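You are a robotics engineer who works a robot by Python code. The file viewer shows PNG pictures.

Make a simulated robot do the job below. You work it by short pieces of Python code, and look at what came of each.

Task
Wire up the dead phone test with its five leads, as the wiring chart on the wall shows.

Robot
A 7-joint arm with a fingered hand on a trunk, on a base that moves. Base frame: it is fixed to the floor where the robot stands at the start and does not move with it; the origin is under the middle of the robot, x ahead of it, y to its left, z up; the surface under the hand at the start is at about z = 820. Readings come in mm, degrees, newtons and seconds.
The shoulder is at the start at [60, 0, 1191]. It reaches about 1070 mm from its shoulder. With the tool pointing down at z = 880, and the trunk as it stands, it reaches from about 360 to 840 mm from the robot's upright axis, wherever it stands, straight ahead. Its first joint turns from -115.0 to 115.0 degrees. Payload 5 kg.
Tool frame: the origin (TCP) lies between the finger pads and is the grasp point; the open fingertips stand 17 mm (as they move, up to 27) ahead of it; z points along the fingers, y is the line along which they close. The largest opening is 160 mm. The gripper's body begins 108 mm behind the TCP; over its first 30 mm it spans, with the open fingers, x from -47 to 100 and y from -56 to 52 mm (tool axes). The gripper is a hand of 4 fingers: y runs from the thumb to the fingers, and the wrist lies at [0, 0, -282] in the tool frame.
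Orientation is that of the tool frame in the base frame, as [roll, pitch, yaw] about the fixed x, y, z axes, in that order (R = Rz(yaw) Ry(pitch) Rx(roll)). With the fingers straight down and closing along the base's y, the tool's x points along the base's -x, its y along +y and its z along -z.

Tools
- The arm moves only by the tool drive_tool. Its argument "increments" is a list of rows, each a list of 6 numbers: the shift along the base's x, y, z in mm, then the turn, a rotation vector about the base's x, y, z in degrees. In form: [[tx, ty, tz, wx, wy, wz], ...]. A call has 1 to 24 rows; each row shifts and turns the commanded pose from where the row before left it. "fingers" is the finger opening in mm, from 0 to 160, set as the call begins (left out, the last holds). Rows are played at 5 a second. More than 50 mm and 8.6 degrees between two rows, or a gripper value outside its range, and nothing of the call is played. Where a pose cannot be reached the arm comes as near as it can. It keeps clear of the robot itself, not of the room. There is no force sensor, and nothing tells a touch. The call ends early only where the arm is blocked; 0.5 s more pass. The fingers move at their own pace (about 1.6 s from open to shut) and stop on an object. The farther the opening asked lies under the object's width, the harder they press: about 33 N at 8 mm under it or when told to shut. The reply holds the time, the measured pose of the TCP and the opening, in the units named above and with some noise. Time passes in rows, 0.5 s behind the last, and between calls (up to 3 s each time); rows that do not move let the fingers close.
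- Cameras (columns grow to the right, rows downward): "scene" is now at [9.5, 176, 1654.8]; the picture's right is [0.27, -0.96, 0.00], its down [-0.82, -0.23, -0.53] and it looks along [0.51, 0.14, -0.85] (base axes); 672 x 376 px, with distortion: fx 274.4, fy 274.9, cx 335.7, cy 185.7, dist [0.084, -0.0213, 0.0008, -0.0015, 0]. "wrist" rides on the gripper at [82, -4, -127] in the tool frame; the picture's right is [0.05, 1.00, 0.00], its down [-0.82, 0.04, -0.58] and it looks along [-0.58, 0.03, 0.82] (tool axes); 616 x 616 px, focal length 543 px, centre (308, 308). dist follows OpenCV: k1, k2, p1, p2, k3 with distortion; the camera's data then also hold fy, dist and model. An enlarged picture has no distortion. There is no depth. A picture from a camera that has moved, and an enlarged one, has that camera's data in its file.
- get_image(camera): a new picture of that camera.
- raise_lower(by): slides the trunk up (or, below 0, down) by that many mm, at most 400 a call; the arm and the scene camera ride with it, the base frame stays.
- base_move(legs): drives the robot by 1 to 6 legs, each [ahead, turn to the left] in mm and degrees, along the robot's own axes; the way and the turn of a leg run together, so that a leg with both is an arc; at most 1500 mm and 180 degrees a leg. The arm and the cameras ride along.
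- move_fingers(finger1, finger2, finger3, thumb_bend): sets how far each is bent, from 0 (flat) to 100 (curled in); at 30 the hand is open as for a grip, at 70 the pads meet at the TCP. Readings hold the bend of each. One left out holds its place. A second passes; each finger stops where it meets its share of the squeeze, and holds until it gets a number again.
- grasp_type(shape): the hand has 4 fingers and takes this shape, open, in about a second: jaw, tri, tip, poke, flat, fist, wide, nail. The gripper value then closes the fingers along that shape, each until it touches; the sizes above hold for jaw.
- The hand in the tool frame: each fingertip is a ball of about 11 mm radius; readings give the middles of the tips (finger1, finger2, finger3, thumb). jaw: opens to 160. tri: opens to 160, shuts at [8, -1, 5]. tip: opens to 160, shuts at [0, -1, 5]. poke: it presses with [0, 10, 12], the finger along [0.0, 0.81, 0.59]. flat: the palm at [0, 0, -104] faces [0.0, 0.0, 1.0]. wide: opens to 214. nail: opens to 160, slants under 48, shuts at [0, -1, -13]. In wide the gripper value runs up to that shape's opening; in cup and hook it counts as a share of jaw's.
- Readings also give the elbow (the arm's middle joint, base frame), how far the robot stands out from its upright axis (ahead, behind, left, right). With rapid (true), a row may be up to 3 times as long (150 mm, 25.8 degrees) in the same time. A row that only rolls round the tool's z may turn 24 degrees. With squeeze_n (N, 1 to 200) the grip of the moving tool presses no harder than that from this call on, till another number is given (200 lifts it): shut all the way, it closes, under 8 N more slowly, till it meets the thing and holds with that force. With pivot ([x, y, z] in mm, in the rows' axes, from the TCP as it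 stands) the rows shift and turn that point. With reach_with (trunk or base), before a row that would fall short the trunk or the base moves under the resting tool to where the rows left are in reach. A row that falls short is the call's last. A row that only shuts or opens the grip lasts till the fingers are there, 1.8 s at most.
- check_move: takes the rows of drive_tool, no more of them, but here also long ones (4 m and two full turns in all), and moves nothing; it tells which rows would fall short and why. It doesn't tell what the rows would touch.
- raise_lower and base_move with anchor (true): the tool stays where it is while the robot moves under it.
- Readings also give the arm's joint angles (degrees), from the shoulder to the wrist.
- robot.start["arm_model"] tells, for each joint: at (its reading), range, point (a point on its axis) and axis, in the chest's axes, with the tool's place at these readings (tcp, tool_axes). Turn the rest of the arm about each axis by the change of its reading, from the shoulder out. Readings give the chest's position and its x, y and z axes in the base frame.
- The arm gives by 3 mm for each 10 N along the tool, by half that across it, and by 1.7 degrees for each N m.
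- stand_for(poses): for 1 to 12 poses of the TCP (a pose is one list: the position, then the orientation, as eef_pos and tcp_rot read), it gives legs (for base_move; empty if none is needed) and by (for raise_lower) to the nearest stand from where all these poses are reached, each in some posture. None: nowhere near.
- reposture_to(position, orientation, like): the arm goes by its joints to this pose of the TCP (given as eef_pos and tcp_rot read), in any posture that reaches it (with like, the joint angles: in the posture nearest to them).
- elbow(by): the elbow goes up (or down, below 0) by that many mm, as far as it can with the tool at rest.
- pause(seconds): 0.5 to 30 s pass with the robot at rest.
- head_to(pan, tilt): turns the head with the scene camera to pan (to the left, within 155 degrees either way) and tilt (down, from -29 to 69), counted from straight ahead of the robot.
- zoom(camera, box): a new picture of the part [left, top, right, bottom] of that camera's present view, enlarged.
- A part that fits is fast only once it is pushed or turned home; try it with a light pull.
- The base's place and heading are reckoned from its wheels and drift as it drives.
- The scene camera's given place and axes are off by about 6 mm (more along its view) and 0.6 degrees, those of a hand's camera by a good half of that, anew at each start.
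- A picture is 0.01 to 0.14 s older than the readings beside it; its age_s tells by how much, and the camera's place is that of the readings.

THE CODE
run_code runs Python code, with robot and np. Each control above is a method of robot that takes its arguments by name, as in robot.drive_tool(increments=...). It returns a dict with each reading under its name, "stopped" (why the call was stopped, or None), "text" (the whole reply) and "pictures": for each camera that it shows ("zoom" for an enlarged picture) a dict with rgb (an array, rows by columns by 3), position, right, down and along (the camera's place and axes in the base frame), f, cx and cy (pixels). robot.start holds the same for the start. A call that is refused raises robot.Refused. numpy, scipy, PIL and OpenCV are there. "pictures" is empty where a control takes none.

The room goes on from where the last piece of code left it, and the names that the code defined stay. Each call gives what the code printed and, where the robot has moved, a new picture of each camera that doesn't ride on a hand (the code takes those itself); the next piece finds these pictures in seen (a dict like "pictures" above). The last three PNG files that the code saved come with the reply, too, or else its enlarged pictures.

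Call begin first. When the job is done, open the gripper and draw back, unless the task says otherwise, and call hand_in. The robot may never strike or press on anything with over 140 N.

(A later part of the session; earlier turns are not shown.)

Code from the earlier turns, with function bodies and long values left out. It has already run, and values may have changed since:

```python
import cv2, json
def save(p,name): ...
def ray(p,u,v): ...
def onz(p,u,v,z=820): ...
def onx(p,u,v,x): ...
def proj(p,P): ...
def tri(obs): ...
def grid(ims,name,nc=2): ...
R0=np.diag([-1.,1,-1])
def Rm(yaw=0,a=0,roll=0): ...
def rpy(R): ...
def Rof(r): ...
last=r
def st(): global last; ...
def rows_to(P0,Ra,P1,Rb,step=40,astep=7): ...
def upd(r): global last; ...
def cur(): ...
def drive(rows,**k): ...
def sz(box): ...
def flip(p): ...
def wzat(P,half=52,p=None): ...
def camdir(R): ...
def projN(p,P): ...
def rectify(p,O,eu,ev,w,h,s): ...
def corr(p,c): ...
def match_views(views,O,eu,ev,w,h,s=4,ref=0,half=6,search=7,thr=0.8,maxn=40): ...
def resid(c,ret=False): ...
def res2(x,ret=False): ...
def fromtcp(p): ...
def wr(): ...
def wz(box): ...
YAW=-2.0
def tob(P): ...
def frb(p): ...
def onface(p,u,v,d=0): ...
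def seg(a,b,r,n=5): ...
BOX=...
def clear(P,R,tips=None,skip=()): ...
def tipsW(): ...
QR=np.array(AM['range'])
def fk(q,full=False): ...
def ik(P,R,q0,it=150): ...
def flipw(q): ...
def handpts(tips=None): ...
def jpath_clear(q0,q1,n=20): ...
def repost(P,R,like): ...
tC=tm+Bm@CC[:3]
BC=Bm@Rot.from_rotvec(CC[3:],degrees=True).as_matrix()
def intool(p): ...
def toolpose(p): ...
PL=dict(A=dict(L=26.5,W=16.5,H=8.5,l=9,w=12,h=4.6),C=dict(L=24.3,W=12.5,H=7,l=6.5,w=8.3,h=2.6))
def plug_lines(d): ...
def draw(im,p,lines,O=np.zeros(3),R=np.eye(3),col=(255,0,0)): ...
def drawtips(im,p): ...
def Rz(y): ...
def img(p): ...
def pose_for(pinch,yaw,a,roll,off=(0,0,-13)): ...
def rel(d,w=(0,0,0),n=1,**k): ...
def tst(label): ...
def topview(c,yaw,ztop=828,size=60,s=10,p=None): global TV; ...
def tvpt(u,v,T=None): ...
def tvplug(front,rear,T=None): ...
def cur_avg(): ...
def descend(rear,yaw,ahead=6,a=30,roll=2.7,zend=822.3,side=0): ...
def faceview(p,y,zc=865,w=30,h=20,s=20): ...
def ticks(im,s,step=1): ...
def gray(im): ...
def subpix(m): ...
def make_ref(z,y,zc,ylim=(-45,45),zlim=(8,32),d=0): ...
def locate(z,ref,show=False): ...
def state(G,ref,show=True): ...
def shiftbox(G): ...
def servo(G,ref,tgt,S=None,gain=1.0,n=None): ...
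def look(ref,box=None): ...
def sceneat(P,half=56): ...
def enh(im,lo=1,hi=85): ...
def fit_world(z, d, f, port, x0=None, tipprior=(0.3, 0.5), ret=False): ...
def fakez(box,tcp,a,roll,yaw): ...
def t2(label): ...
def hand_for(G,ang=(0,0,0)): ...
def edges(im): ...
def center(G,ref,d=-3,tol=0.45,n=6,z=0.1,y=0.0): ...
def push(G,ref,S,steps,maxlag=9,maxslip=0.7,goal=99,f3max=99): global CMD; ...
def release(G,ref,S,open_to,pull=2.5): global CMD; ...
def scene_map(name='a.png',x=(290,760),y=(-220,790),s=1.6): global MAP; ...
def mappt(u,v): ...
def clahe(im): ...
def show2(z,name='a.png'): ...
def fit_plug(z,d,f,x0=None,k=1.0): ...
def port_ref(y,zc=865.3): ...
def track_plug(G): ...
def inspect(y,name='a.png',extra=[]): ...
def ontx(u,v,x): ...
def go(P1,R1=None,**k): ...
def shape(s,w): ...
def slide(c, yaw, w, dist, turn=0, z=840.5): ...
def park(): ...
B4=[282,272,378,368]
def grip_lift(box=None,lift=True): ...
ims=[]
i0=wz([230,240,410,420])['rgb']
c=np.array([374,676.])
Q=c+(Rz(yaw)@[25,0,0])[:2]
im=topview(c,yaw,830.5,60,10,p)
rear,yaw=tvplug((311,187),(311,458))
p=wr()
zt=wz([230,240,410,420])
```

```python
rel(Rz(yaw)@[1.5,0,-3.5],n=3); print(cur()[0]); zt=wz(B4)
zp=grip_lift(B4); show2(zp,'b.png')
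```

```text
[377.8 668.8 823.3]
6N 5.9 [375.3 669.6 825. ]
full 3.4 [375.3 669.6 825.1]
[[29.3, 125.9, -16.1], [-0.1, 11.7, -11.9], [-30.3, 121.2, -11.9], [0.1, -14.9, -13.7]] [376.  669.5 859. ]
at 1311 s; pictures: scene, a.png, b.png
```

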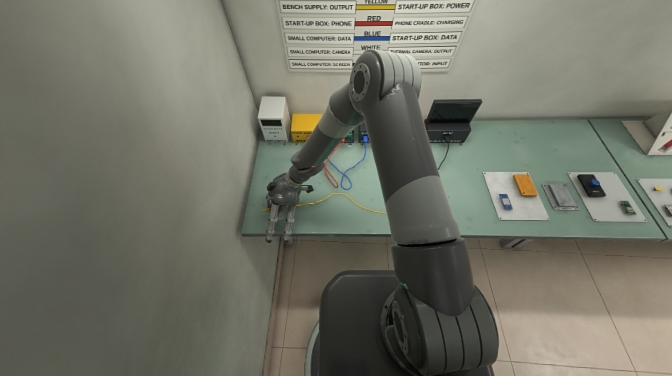

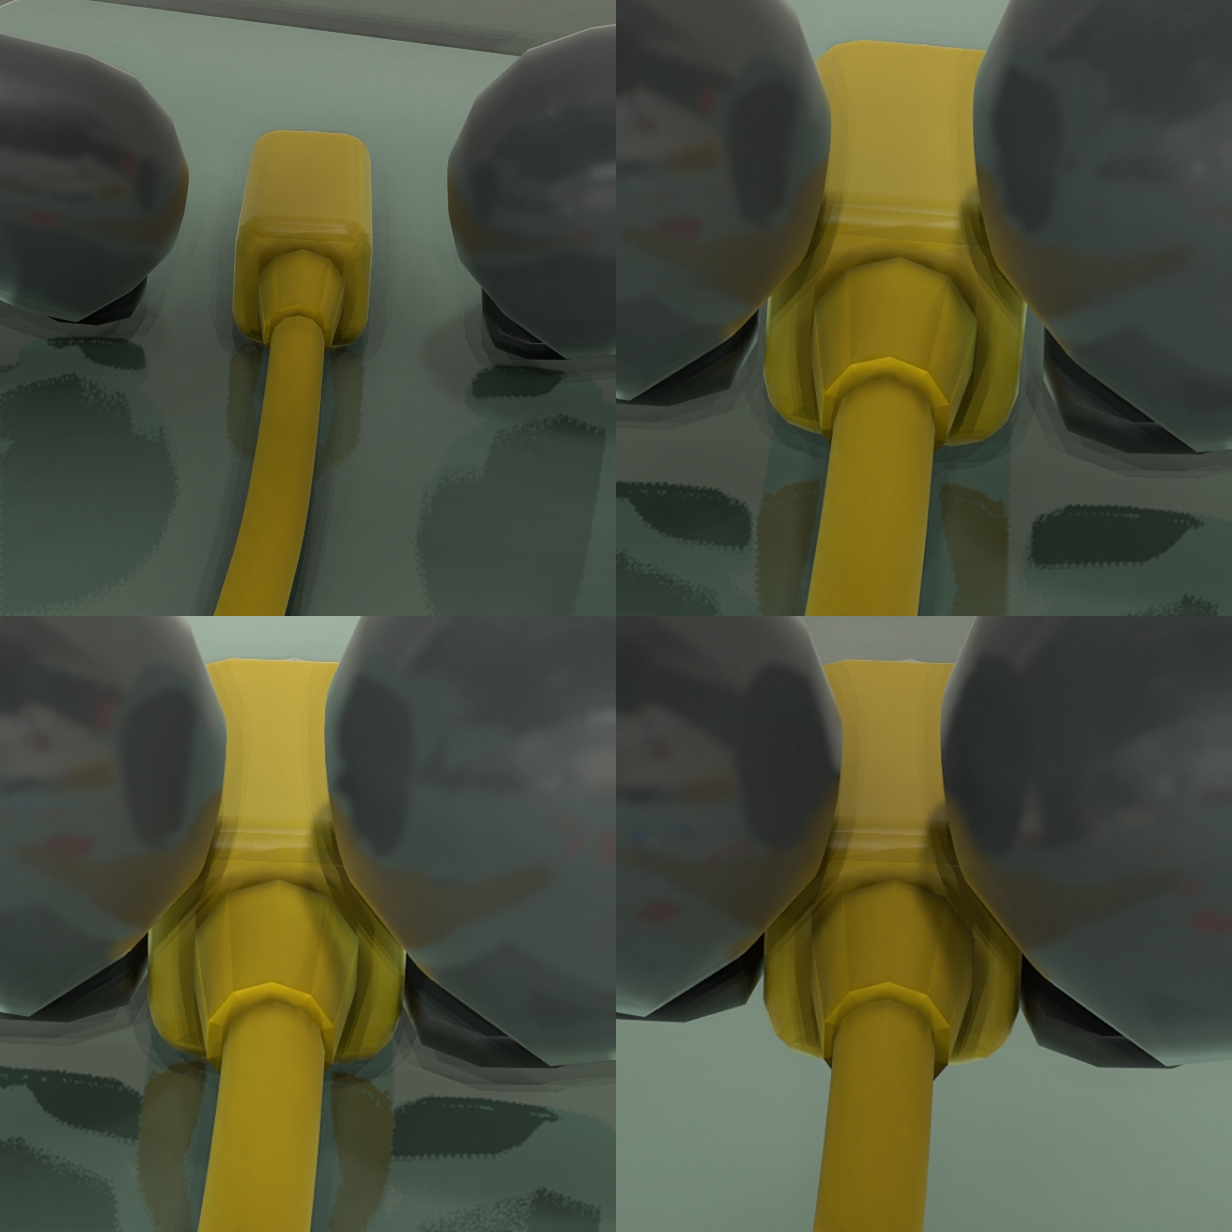

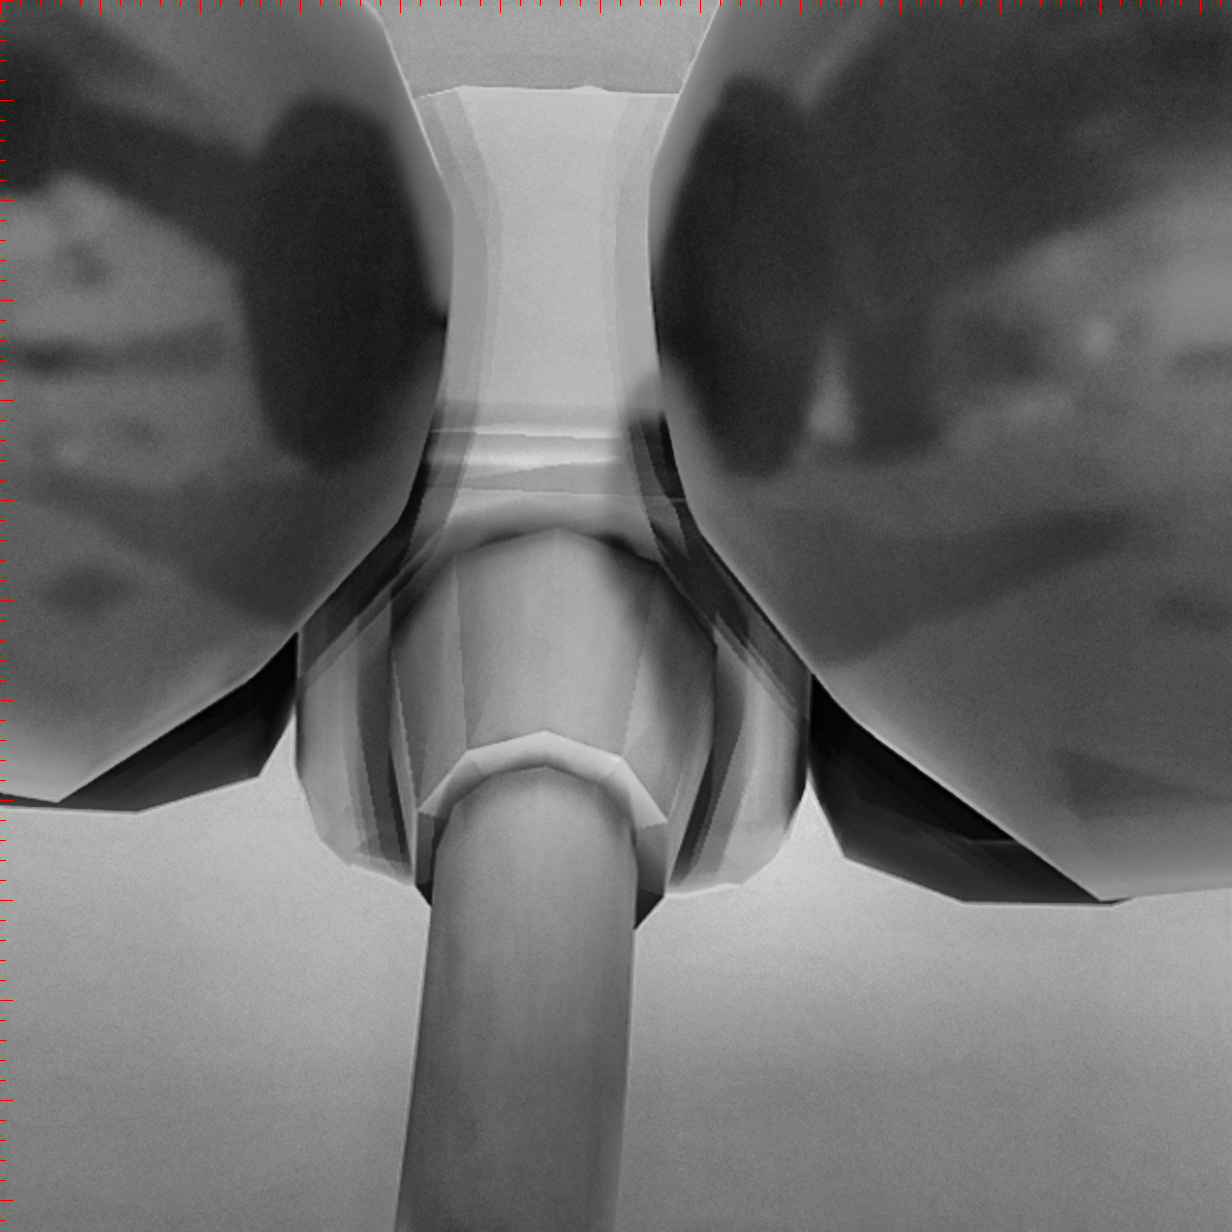

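```python
f=dict(front=[(470,85),(660,93)],left=[(296,720),(296,765)],right=[(810,720),(808,775)],bottom=[(408,884),(675,897)],root=(553,650),end=(541,850),tmid=(590,85))
for W,H,L in ((11.0,11.0,28),(11.0,10.0,28),(11.1,10.5,28),(11.2,11.2,28)):
    d=dict(L=L,W=W,H=H,l=9.5,w=5.5,h=5.5,t=2.0,r=2.0); G=fit_plug(zp,d,f,k=2); q=intool(zp)
    print('   bottom',round((Rm(0,30,0)@(G['O']+G['R']@[-L,0,-H/2]))[2],2),'barrel top px',2*projN(q,G['O']+G['R']@[7.5,0,2.75]),'root top',2*projN(q,G['O']+G['R']@[-L,0,3.6]),'rear top edge',2*projN(q,G['O']+G['R']@[-L,0,H/2-2]))
```

```text
tip (fwd,left,up) [30.35 -2.29 -2.45] rear [-6.93 -1.67  1.56] roll,pitch(down+),yaw [-1.22  6.14 -0.94] res [ 0.03 -0.03 -0.01 -0.02  0.02  0.02 -0.05  0.04  0.04  0.02  0.01]
   bottom -3.91 barrel top px [590.64  95.64] root top [555.04 516.67] rear top edge [554.93 521.18]
tip (fwd,left,up) [30.36 -2.23 -1.35] rear [-7.06 -1.69  0.95] roll,pitch(down+),yaw [-1.05  3.52 -0.82] res [ 0.03 -0.03 -0.01 -0.02  0.01  0.02 -0.04  0.04  0.03  0.01  0.01]
   bottom -4.04 barrel top px [590.57  60.61] root top [554.98 548.61] rear top edge [554.27 575.14]
tip (fwd,left,up) [31.57 -2.26 -2.29] rear [-5.81 -1.69  0.58] roll,pitch(down+),yaw [-1.11  4.4  -0.87] res [ 0.03 -0.03 -0.01 -0.02  0.02  0.02 -0.04  0.04  0.04  0.02  0.01]
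   bottom -4.65 barrel top px [590.61  75.46] root top [555.   537.57] rear top edge [554.6  553.02]
tip (fwd,left,up) [32.78 -2.31 -3.45] rear [-4.52 -1.69  0.34] roll,pitch(down+),yaw [-1.21  5.81 -0.95] res [ 0.03 -0.03 -0.01 -0.02  0.02  0.02 -0.04  0.04  0.04  0.02  0.02]
   bottom -5.23 barrel top px [590.67  97.16] root top [555.02 520.33] rear top edge [555.02 520.33]
at 1311 s; pictures: none, as the robot has not moved
```

```python
PL['Y']=dict(L=28,W=11.25,H=10.95,l=9.5,w=5.5,h=5.5,t=2.0,r=2.0); G=fit_plug(zp,PL['Y'],f,k=2); G['box']=B4
ims=[]
go([375,660,1000],Rm(95,33,0),step=25,astep=7)
go([375,640,1200],Rm(70,36,0),step=20,astep=7)
go([400,630,1340],Rm(50,42,0),step=15,astep=7); ims.append(sceneat([450,450,850],130)['rgb']); print(track_plug(G)[0],last['joint angles'],last['elbow'])
go([500,630,1150],Rm(30,36,0),step=22,astep=7); ims.append(sceneat([450,450,850],130)['rgb'])
R=hand_for(G,(-2.5,-1.0,1.5)); y=340.0
go(frb([-130,y+10,960])-R@G['tip'],R,step=22,astep=7)
go(frb([-55,y,860])-R@G['tip'],R,step=20); ims.append(sceneat([450,450,850],130)['rgb'])
print(last['joint angles'],last['elbow'],track_plug(G)[0])
zport,zref=port_ref(y); z=wz(B4); show2(z,'b.png'); grid(ims,'c.png',2)
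```

```text
tip (fwd,left,up) [33.39 -2.29 -3.37] rear [-3.96 -1.7  -0.15] roll,pitch(down+),yaw [-1.15  4.93 -0.92] res [ 0.03 -0.03 -0.01 -0.02  0.02  0.02 -0.04  0.04  0.04  0.02  0.01]
[-0.07 -0.05  0.96  0.09  0.1   0.51] [-15.0, -5.7, 17.1, 120.8, -139.9, -32.0, 55.7] [-42.3, 297.0, 1686.0]
[-53.0, 71.4, -29.3, 85.1, -126.1, -1.1, 84.3] [211.3, 569.5, 1386.9] [-0.01 -0.03  0.87  0.1   0.38  0.62]
at 1326 s; pictures: scene, a.png, b.png, c.png
```

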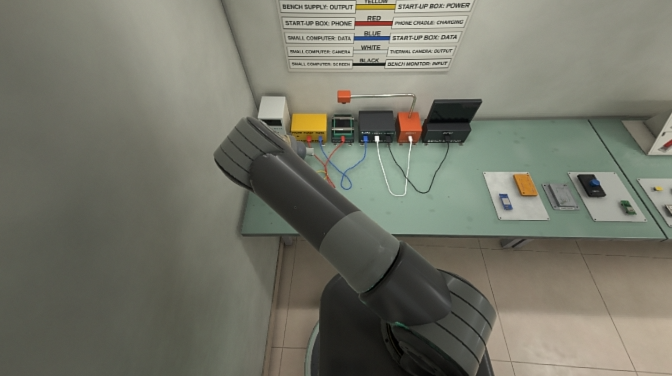

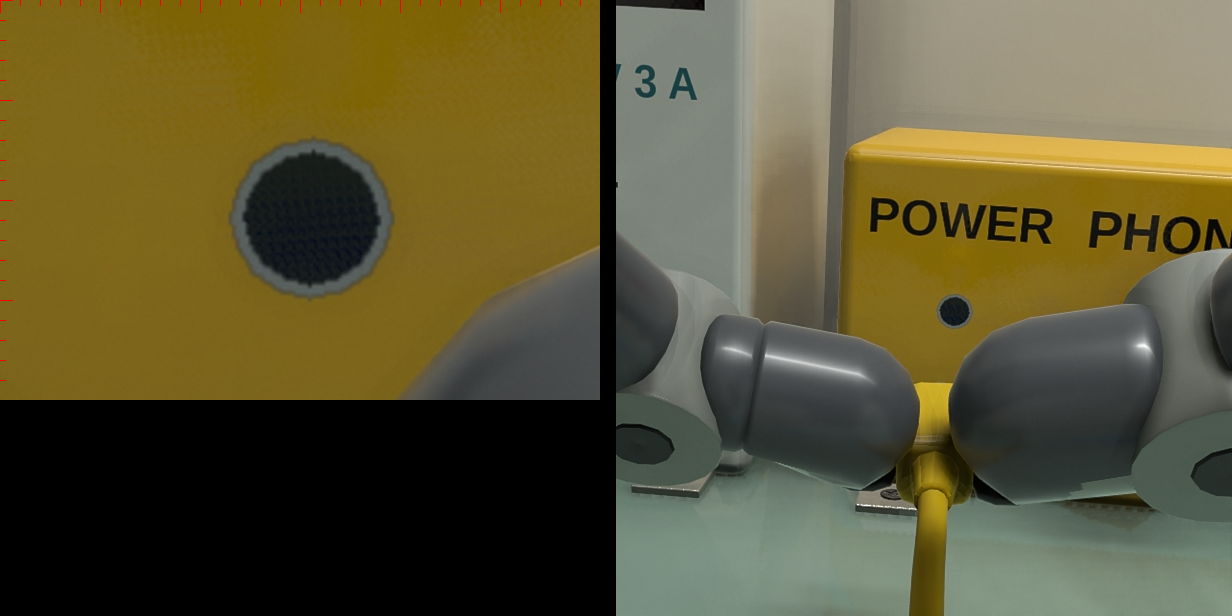

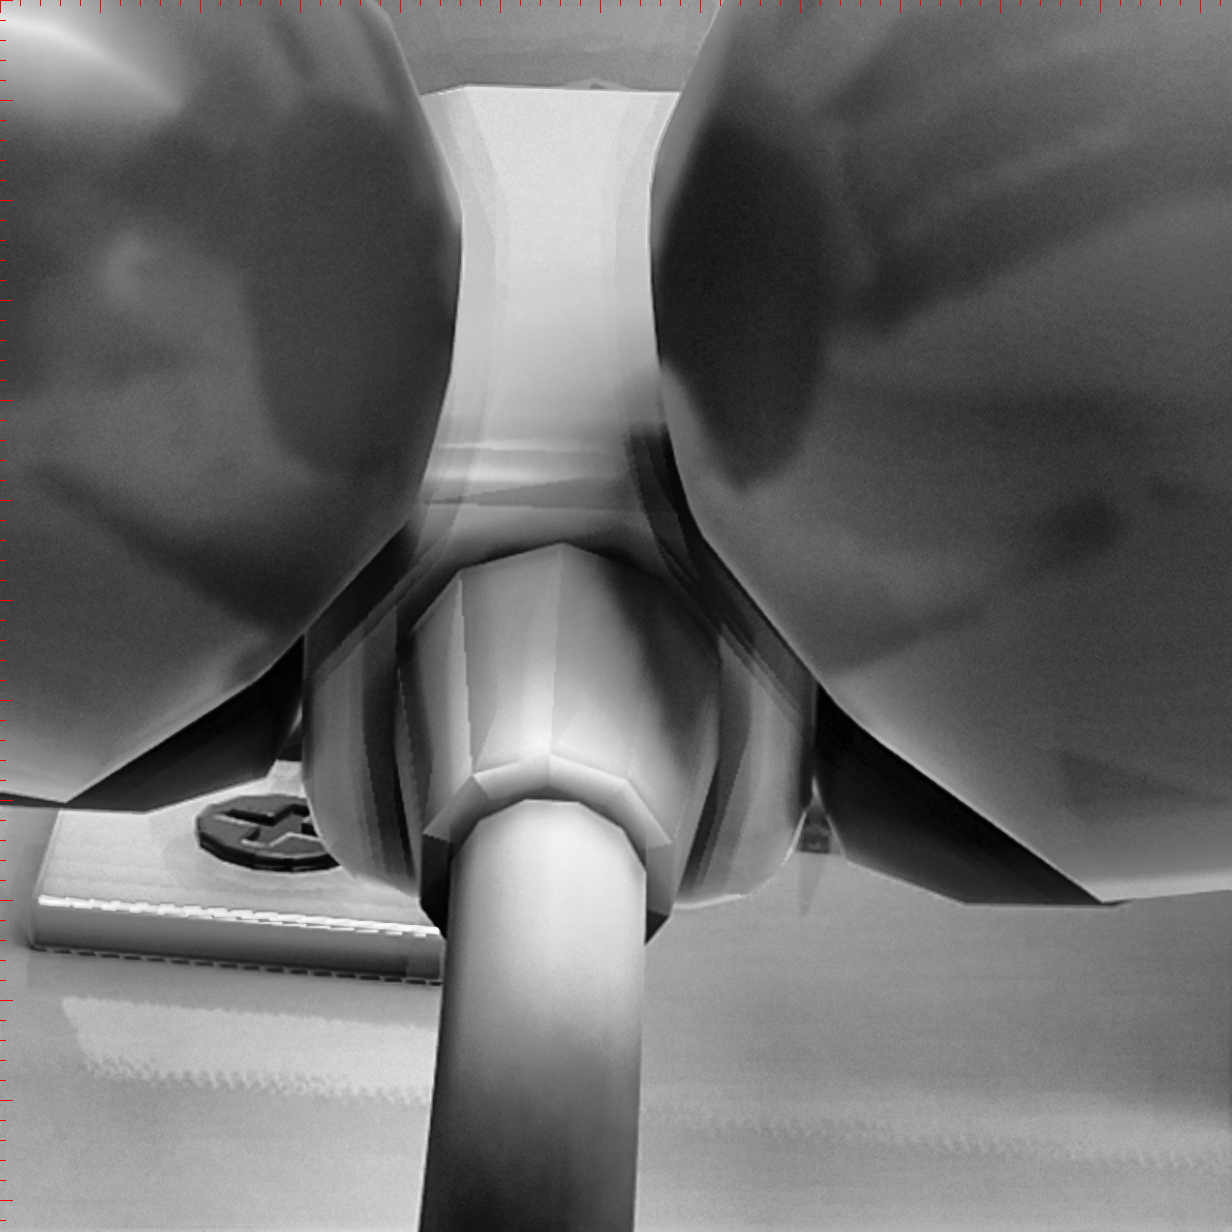

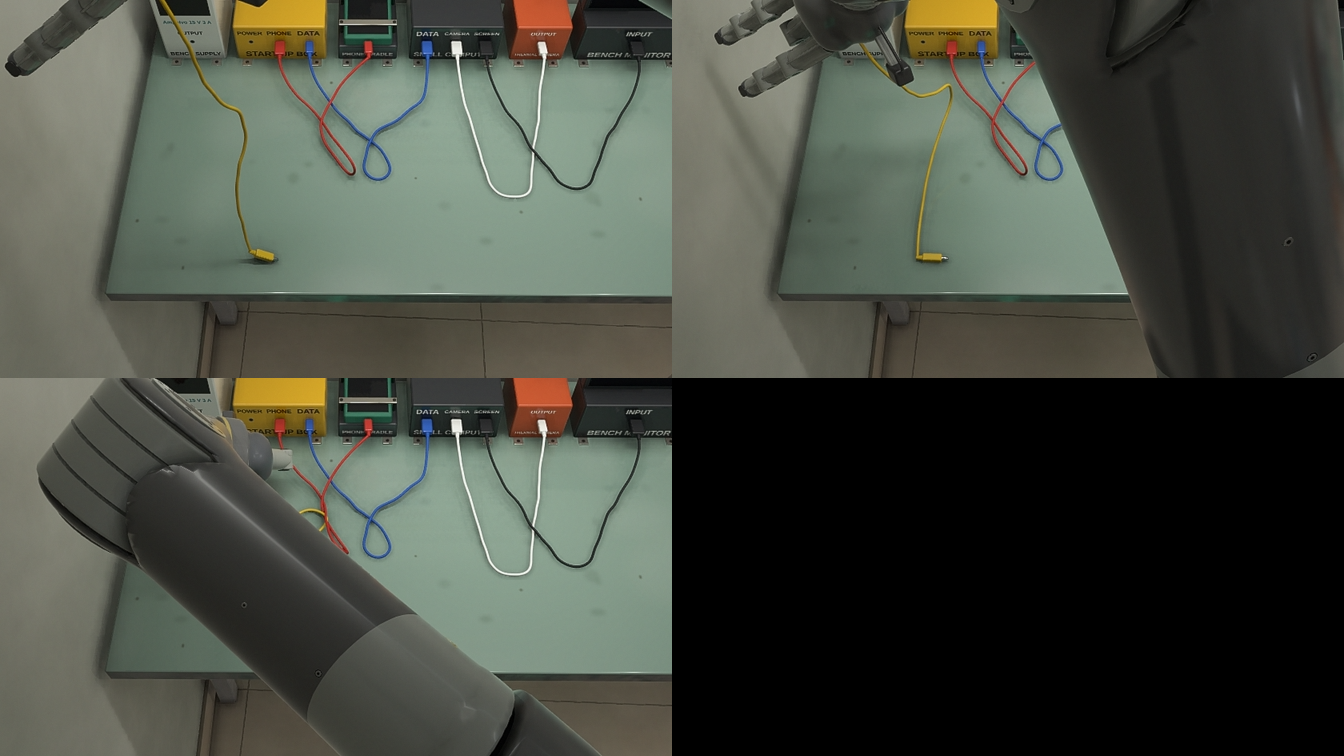

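```python
f=dict(front=[(470,85),(660,92)],left=[(302,720),(302,775)],right=[(816,730),(814,785)],bottom=[(415,897),(680,909)],root=(559,665),end=(547,870),tmid=(594,77))
G=fit_plug(z,PL['Y'],f,k=2); G['box']=B4
y=339.4; zc=864.4
REF=make_ref(zref,y,zc,(-50,22),(10,28)); print(len(REF['pts']))
R=hand_for(G,(-2.5,-0.8,1.0))
go(frb([-40,y,zc+3])-R@G['tip'],R,step=10,margin=2); go(frb([-12,y,zc])-R@G['tip'],R,step=12,margin=2)
S1=state(G,REF); S1=center(G,REF,d=-4.5,tol=0.35); CMD=S1['tip'][0]; print(S1['f3'],last['joint angles'],last['elbow'])
grid([S1['im'],wr()['rgb']],'a.png')
```

```text
tip (fwd,left,up) [33.3  -2.4  -3.14] rear [-4.1  -1.84 -0.43] roll,pitch(down+),yaw [-1.28  4.14 -0.86] res [ 0.02 -0.02 -0.01 -0.02  0.02  0.02 -0.04  0.04  0.02  0.02  0.02]
24
locate 18 [-0.76 -0.4  -1.11  0.02 -0.03  0.11] 0.006190332024828194
  tip [-12.12  -1.11  -1.2 ] ang [-2.56 -0.61  0.86] f3 front -21.1 slip [ 0.01 -0.03  0.57  0.01  0.02  0.95]
centred 1 [-4.6  -0.11 -0.07] [-2.53 -0.71  0.82] f3 -13.6 slip [-0.5   1.56  0.48  0.01  0.03  0.93]
[-23.56 462.99 888.85] [-52.6, 77.6, -37.9, 73.8, -122.0, -14.2, 91.8] [218.2, 570.8, 1347.3]
at 1328 s; pictures: scene, a.png
```

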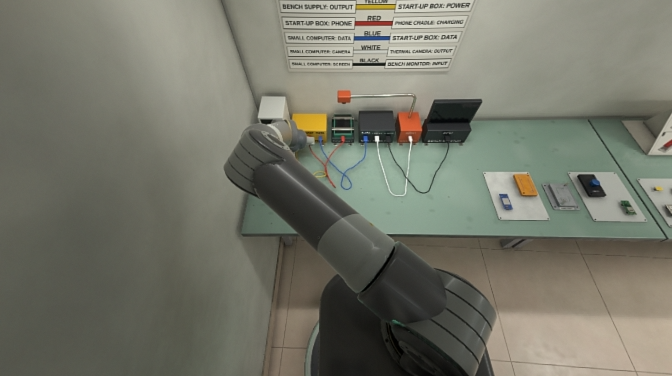

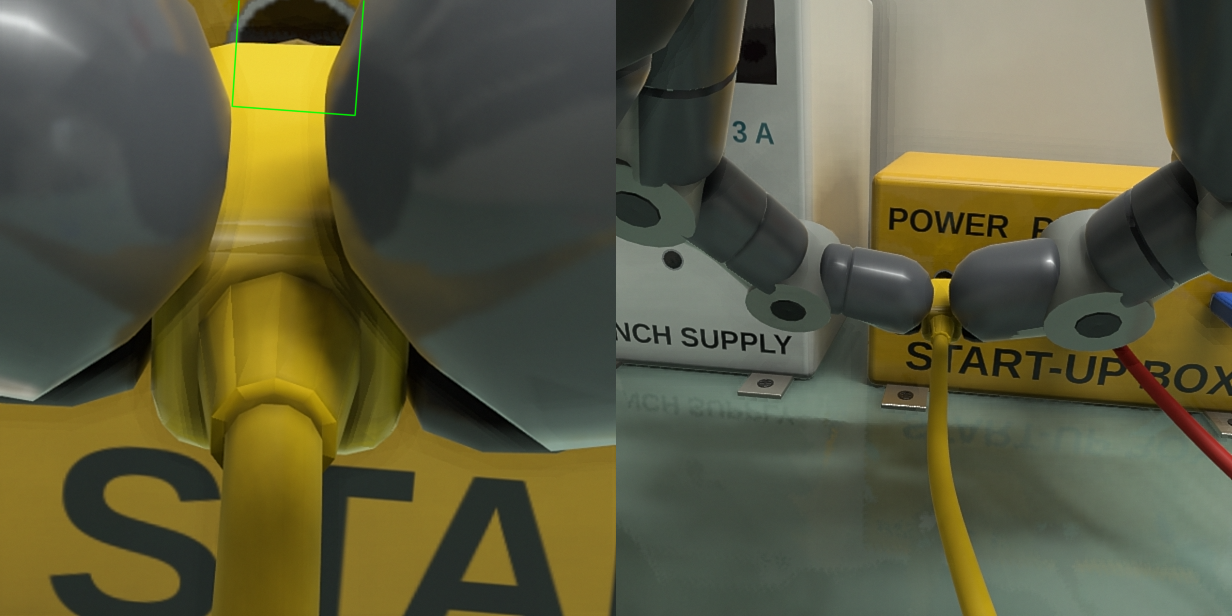

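```python
S1,ims=push(G,REF,S1,[2.5,2,2,2,2,2,2,2,2,2,2],maxlag=6.8,goal=12,f3max=4)
grid([ims[0],ims[min(2,len(ims)-1)],ims[-1],wr()['rgb']],'a.png',2); print(S1['f3'])
```

```text
tip [-1.87 -0.81 -0.45] ang [-2.52 -0.72  0.89] lag -0.2 f3 -11.0 slip [-0.51  1.56  0.48  0.01  0.03  0.91]
tip [ 0.27 -0.24 -0.47] ang [-2.51 -0.71  0.84] lag -0.4 f3 -8.7 slip [-0.51  1.56  0.49  0.01  0.03  0.91]
tip [ 2.31  0.1  -0.04] ang [-2.52 -0.72  0.85] lag -0.4 f3 -6.7 slip [-0.05 -0.05  0.5   0.01  0.03  0.9 ]
tip [ 3.59 -0.09 -0.41] ang [-2.53 -0.68  0.92] lag 0.3 f3 -5.5 slip [-0.22  0.3   0.47 -0.    0.05  0.89]
tip [ 4.62 -0.07 -0.51] ang [-2.55 -0.72  0.86] lag 1.3 f3 -4.4 slip [-0.2   0.25  0.49 -0.02  0.06  0.88]
tip [ 5.75 -0.05 -0.63] ang [-2.56 -0.66  0.87] lag 2.1 f3 -3.3 slip [-0.17  0.19  0.58 -0.03  0.07  0.87]
tip [ 6.9   0.05 -0.62] ang [-2.55 -0.69  0.89] lag 3.0 f3 -2.2 slip [-0.17  0.19  0.64 -0.06  0.07  0.87]
tip [ 7.46 -0.05 -0.58] ang [-2.54 -0.58  0.86] lag 4.4 f3 -1.5 slip [-0.2   0.21  0.72 -0.05  0.06  0.85]
tip [ 8.48  0.14 -0.54] ang [-2.55 -0.57  0.86] lag 5.4 f3 -0.5 slip [-0.22  0.28  0.78 -0.1   0.03  0.85]
tip [11.    0.14 -0.62] ang [-2.66 -0.54  1.26] lag 4.9 f3 0.3 slip [-0.21  0.28  0.75 -0.09  0.06  0.85]
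tip [12.55  0.16 -0.65] ang [-2.69 -0.49  1.27] lag 5.3 f3 -0.9 slip [-0.23  0.26  0.68 -0.11  0.06  0.82]
[-10.87 468.13 891.23]
at 1334 s; pictures: scene, a.png
```

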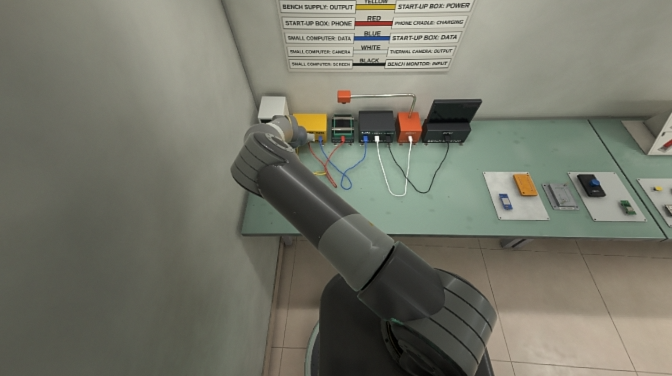

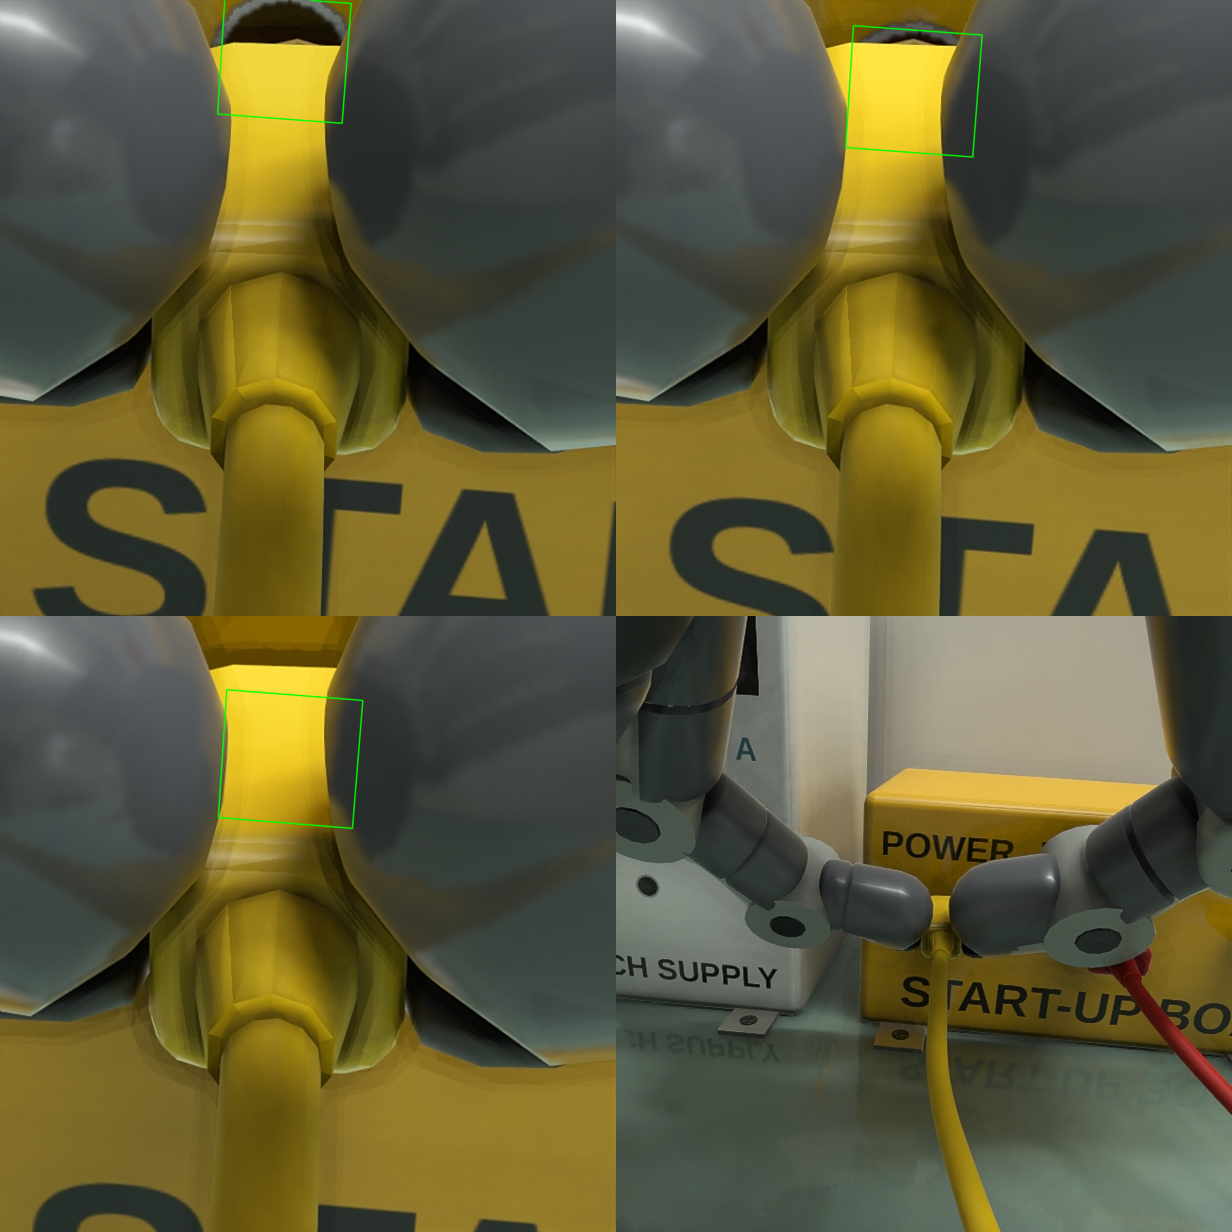

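```python
import inspect as _insp
S1,ims=push(G,REF,S1,[1.5,1.5],maxlag=8,goal=15,f3max=4)
```

```text
tip [12.85  0.36 -0.65] ang [-2.71 -0.47  1.28] lag 6.5 f3 -0.5 slip [-0.23  0.35  0.69 -0.17  0.35  0.77]
tip [12.93  0.35 -0.7 ] ang [-2.69 -0.47  1.32] lag 8.0 f3 -0.5 slip [-0.26  0.35  0.69 -0.2   0.34  0.76]
at 1335 s; pictures: scene, 2737_zoom.png, 2739_zoom.png, 2740_zoom.png
```

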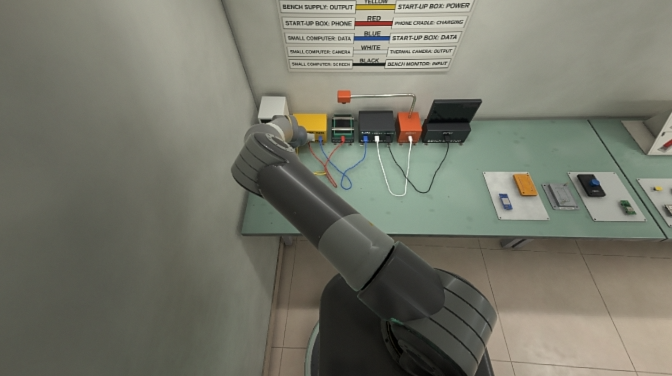

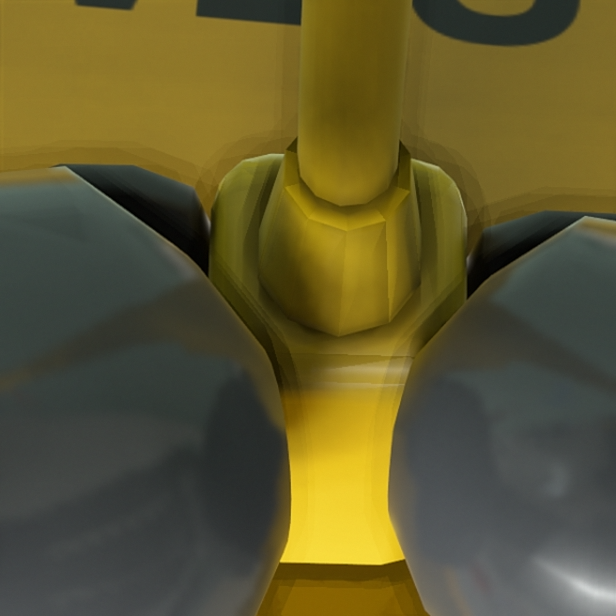

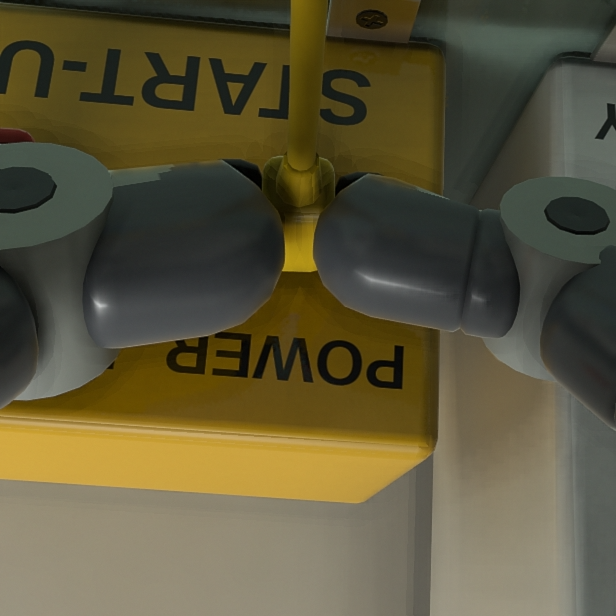

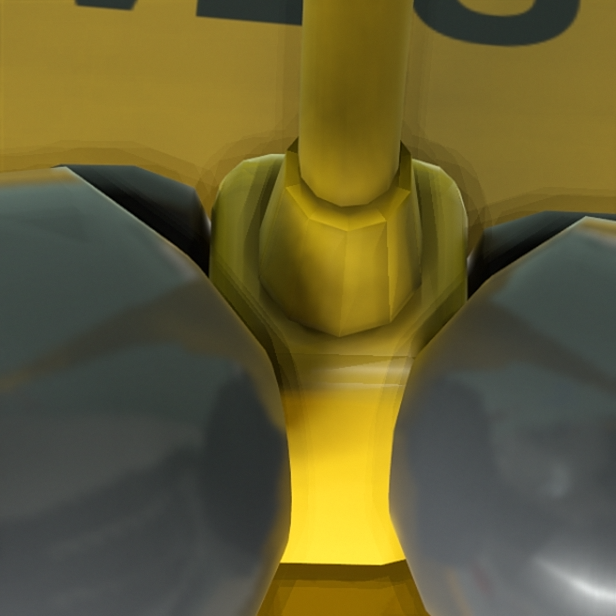

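```python
z1,p=release(G,REF,S1,open_to=18,pull=2)
print(cur())
```

```text
pulled: tip [12.67  0.11 -0.33] slip [-0.42  0.51  0.69 -0.2   0.48  0.79]
rest: tip [12.62  0.07 -0.33]
nail 17.6 [[30.4, 125.0, -15.0], [-0.1, 18.8, -11.4], [-30.5, 125.9, -16.6], [0.3, -21.8, -14.2]]
(array([673.2, 584.8, 898.5]), array([[-0.82,  0.01,  0.57],
       [-0.01,  1.  , -0.02],
       [-0.57, -0.02, -0.82]]))
at 1340 s; pictures: scene, 2747_zoom.png, 2748_zoom.png, 2750_zoom.png
```

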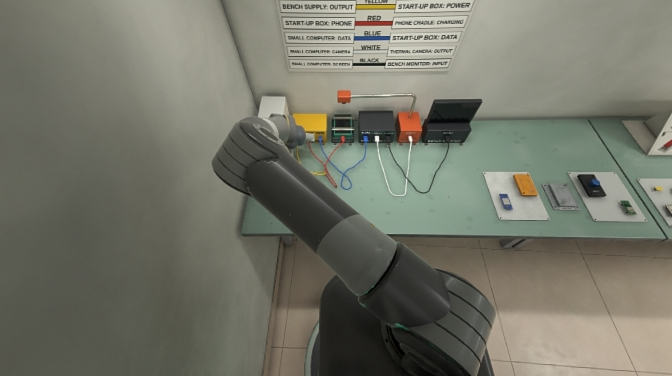

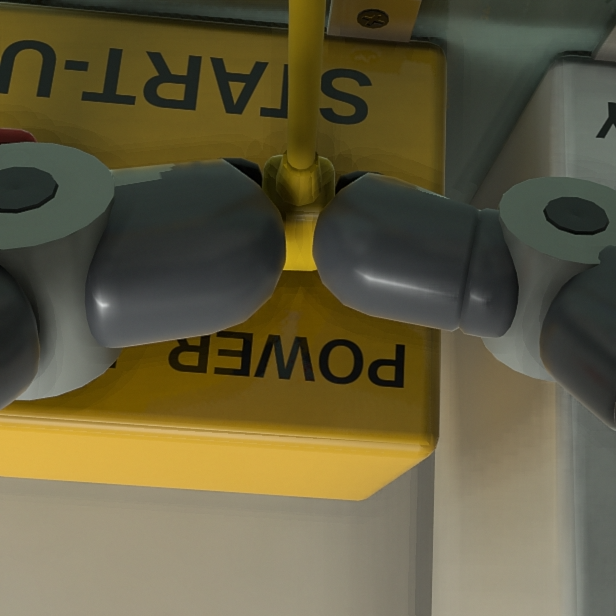

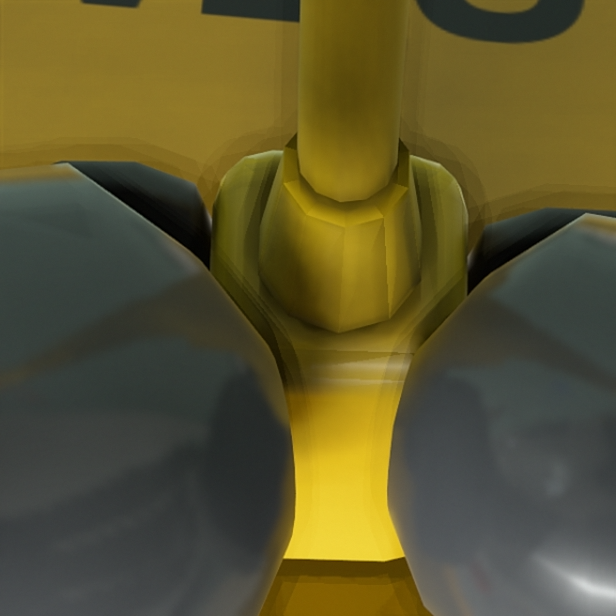

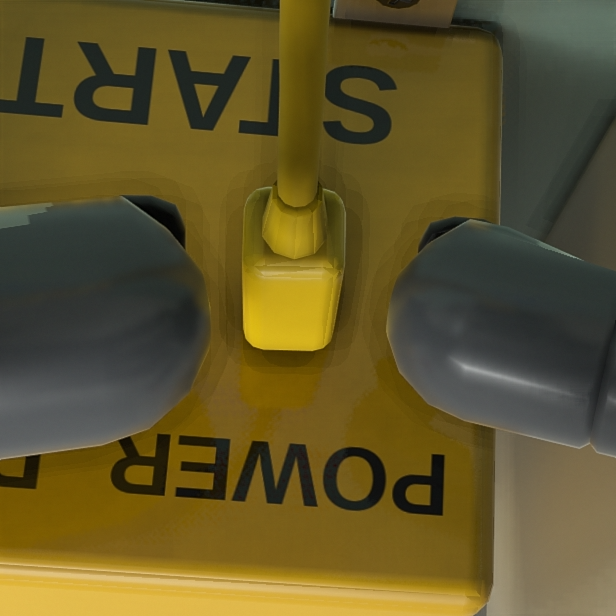

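```python
print(BOX, R0, tC, BC)
go(frb([-60,317,935]),Rm(YAW,0,0)); drive([[0]*6]*3,fingers=60)
p2=wr(); za=wzat(frb([-10,339.4,866]),52,p2); zb=wzat(frb([-10,291.2,866]),52,p2); zc_=wzat(frb([-10,243,866]),52,p2)
grid([p2['rgb'],za['rgb'],zb['rgb'],zc_['rgb']],'a.png')
```

```text
{'supply': ([0, 388, 820], [110, 486, 967]), 'startup': ([0, 220, 820], [90, 366, 900]), 'cradle': ([0, 99, 820], [110, 195, 886]), 'comp': ([0, -74, 820], [95, 74, 900]), 'therm': ([0, -182, 820], [90, -95, 900]), 'mon': ([0, -380, 820], [90, -207, 900]), 'screen': ([25, -385, 900], [90, -203, 1045]), 'post': ([35, -148, 900], [60, -128, 1040]), 'arm': ([35, -148, 1010], [60, 150, 1040]), 'head': ([20, 120, 990], [75, 175, 1050]), 'back': ([115, -2000, 0], [300, 2000, 2000]), 'left': ([-2000, 527, 0], [300, 900, 2000]), 'table': ([-415, -2000, 700], [115, 540, 820])} [[-1.  0.  0.]
 [ 0.  1.  0.]
 [ 0.  0. -1.]] [  85.93   -0.94 -127.63] [[-0.05  0.82 -0.57]
 [-1.   -0.04  0.03]
 [-0.    0.57  0.82]]
at 1343 s; pictures: scene, a.png
```

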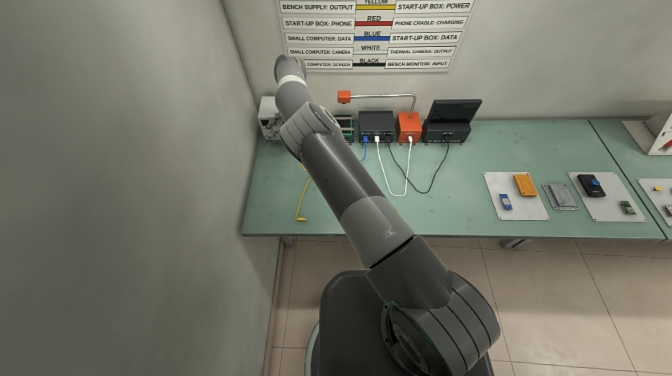

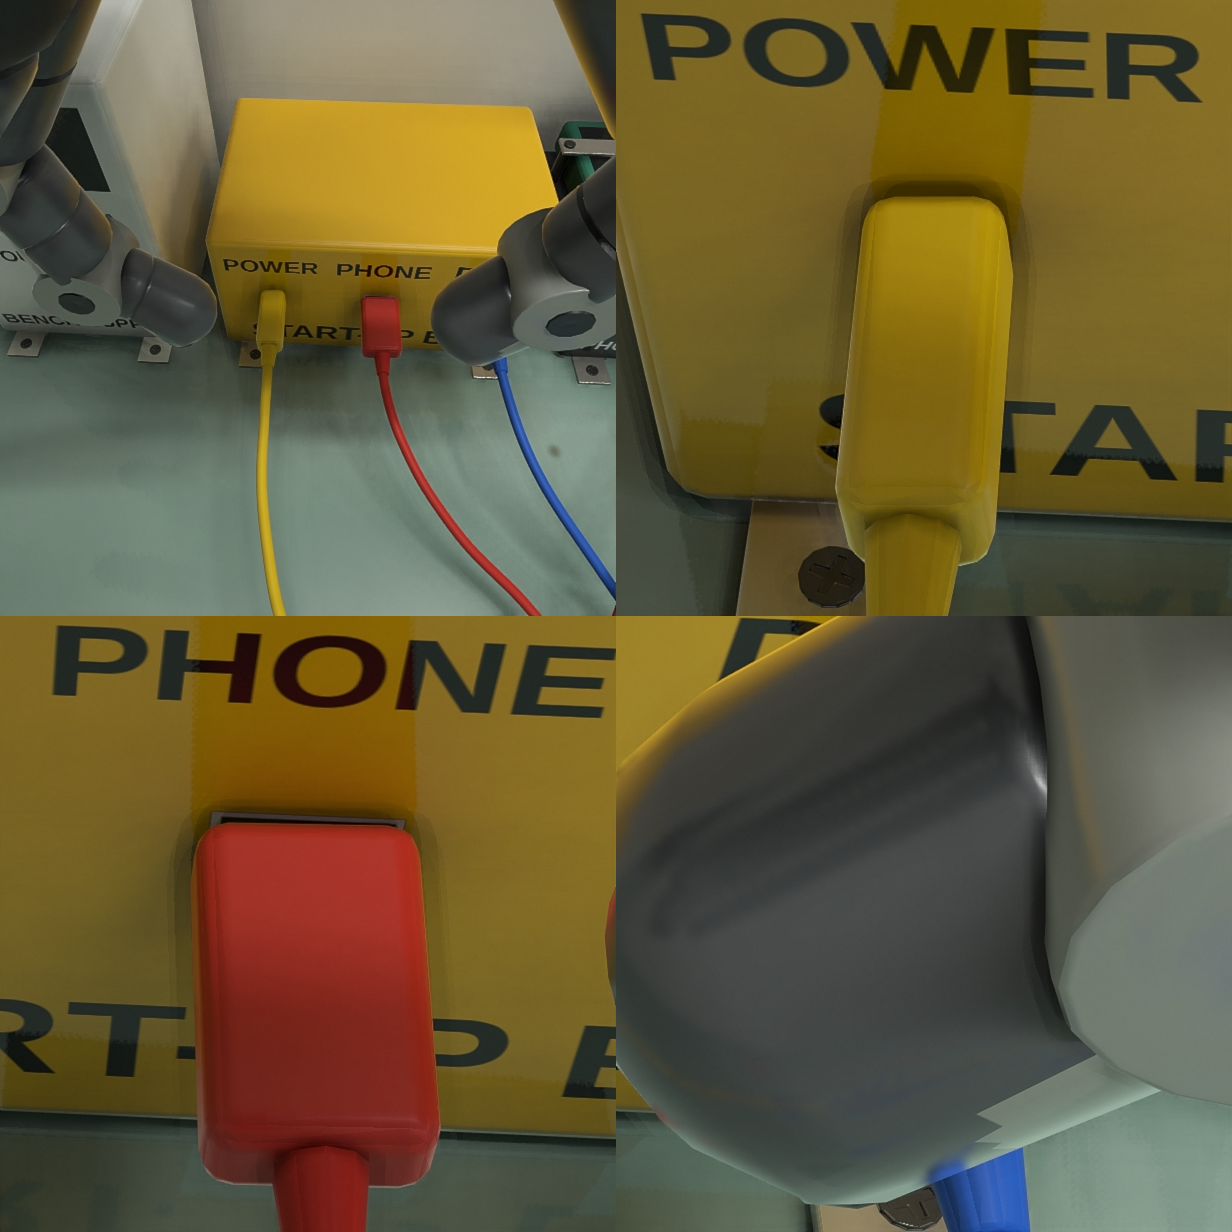

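```python
drive([[0]*6]*2,fingers=22)
park(); scene_map()
```

```text
[12.0, 53.1, -48.4, 81.4, -117.3, -76.0, 73.5] [274.1, 182.0, 1506.7]
at 1350 s; pictures: scene, a.png
```

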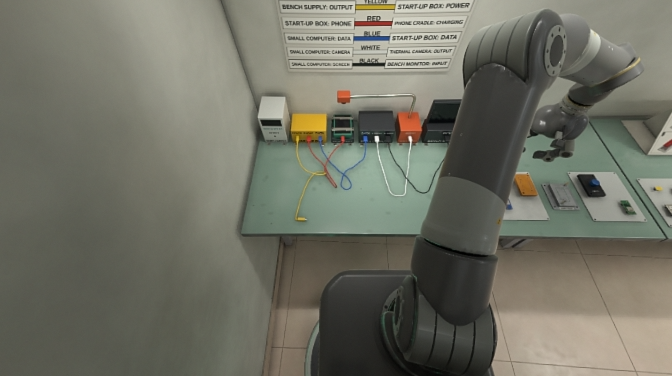

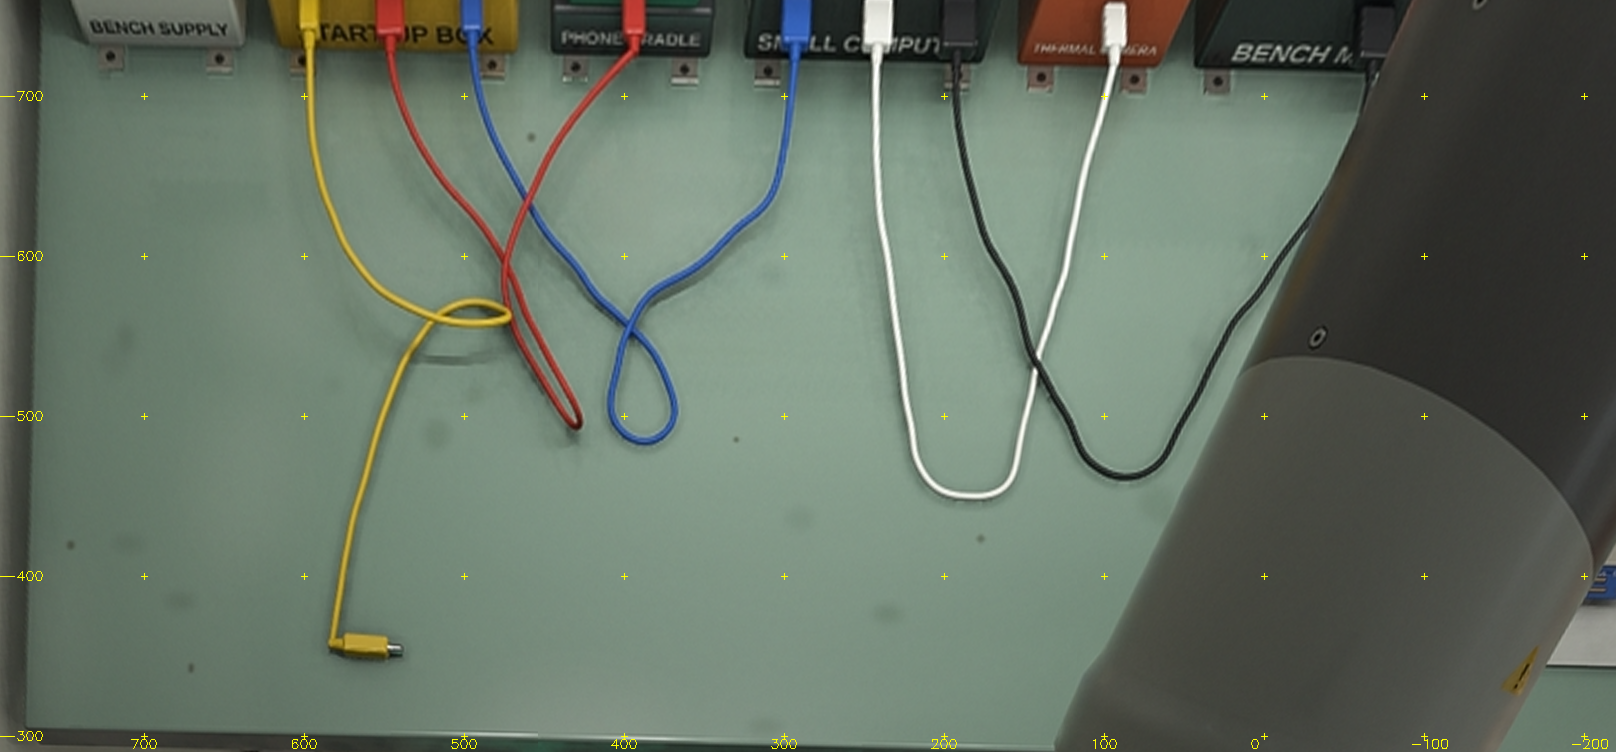

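```python
np.set_printoptions(precision=2,suppress=True)
print('G',G['x'],'tip',G['tip'],'O',G['O'],'rear',G['O']+G['R']@[-28,0,0]); GP2=G
print(QR.T)
q0=np.array(last['joint angles'])
for nm,P,R in (('look',[349,562,930],Rm(85,0)),('put',[345,470,830],Rm(65,0)),('pick',[345,470,825],Rm(65,-37)),('port',frb([-22,437.6,864]),Rm(178,-37))):
    q,e=ik(np.array(P,float),R,q0); q0=q; pts=fk(q,True)[2]; print(nm,q.round(0),round(e,2),'elbow',pts[3].round(0),'wrist',pts[5].round(0),clear(P,R,skip=('table',)))
```

```text
G [-19.4   -2.26  14.03  -1.28   4.14  -0.86] tip [-27.27  -2.4   19.36] O [-19.4   -2.26  14.03] rear [ 3.77 -1.84 -1.68]
[[-112.  -18. -147.    2. -164. -164. -172.]
 [ 112.  155.  147.  147.  164.  164.  172.]]
look [ -57.   44.  -23.  115. -135.  -32.   18.] 0.0 elbow [ 142.  520. 1546.] wrist [ 349.  562. 1212.] (np.float64(165.8), 'left', [0.0, 0.0, -282.0])
put [ -38.   54.  -12.  119. -124.  -14.    7.] 0.0 elbow [ 234.  481. 1491.] wrist [ 345.  470. 1112.] (np.float64(226.3), 'left', [-30.0, 124.0, -14.0])
pick [ -65.   78.  -37.   87. -134.  -71.   65.] 0.0 elbow [ 152.  620. 1343.] wrist [ 417.  624. 1050.] (np.float64(101.7), 'left', [0.0, 0.0, -282.0])
port [ -51.   84.  -33.   54. -164.  -23.  -38.] 0.01 elbow [ 226.  569. 1305.] wrist [ 535.  687. 1089.] (np.float64(-4.0), 'startup', [31.0, 124.0, -15.0])
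at 1350 s; pictures: none, as the robot has not moved
```

```python
go([400,250,1020],Rm(20,0)); go([349,560,960],Rm(85,0)); go([349,585,905],Rm(85,0)); print(last['joint angles'],last['elbow'],last['shape'],last['width'])
p=wr(); im=topview([349,562],-95,ztop=829,size=70,s=9,p=p); grid([p['rgb'],im],'a.png')
```

```text
[-55.3, 47.8, -19.1, 111.8, -138.8, -30.0, 23.0] [153.0, 529.0, 1526.4] nail 20.6
at 1356 s; pictures: scene, a.png
```

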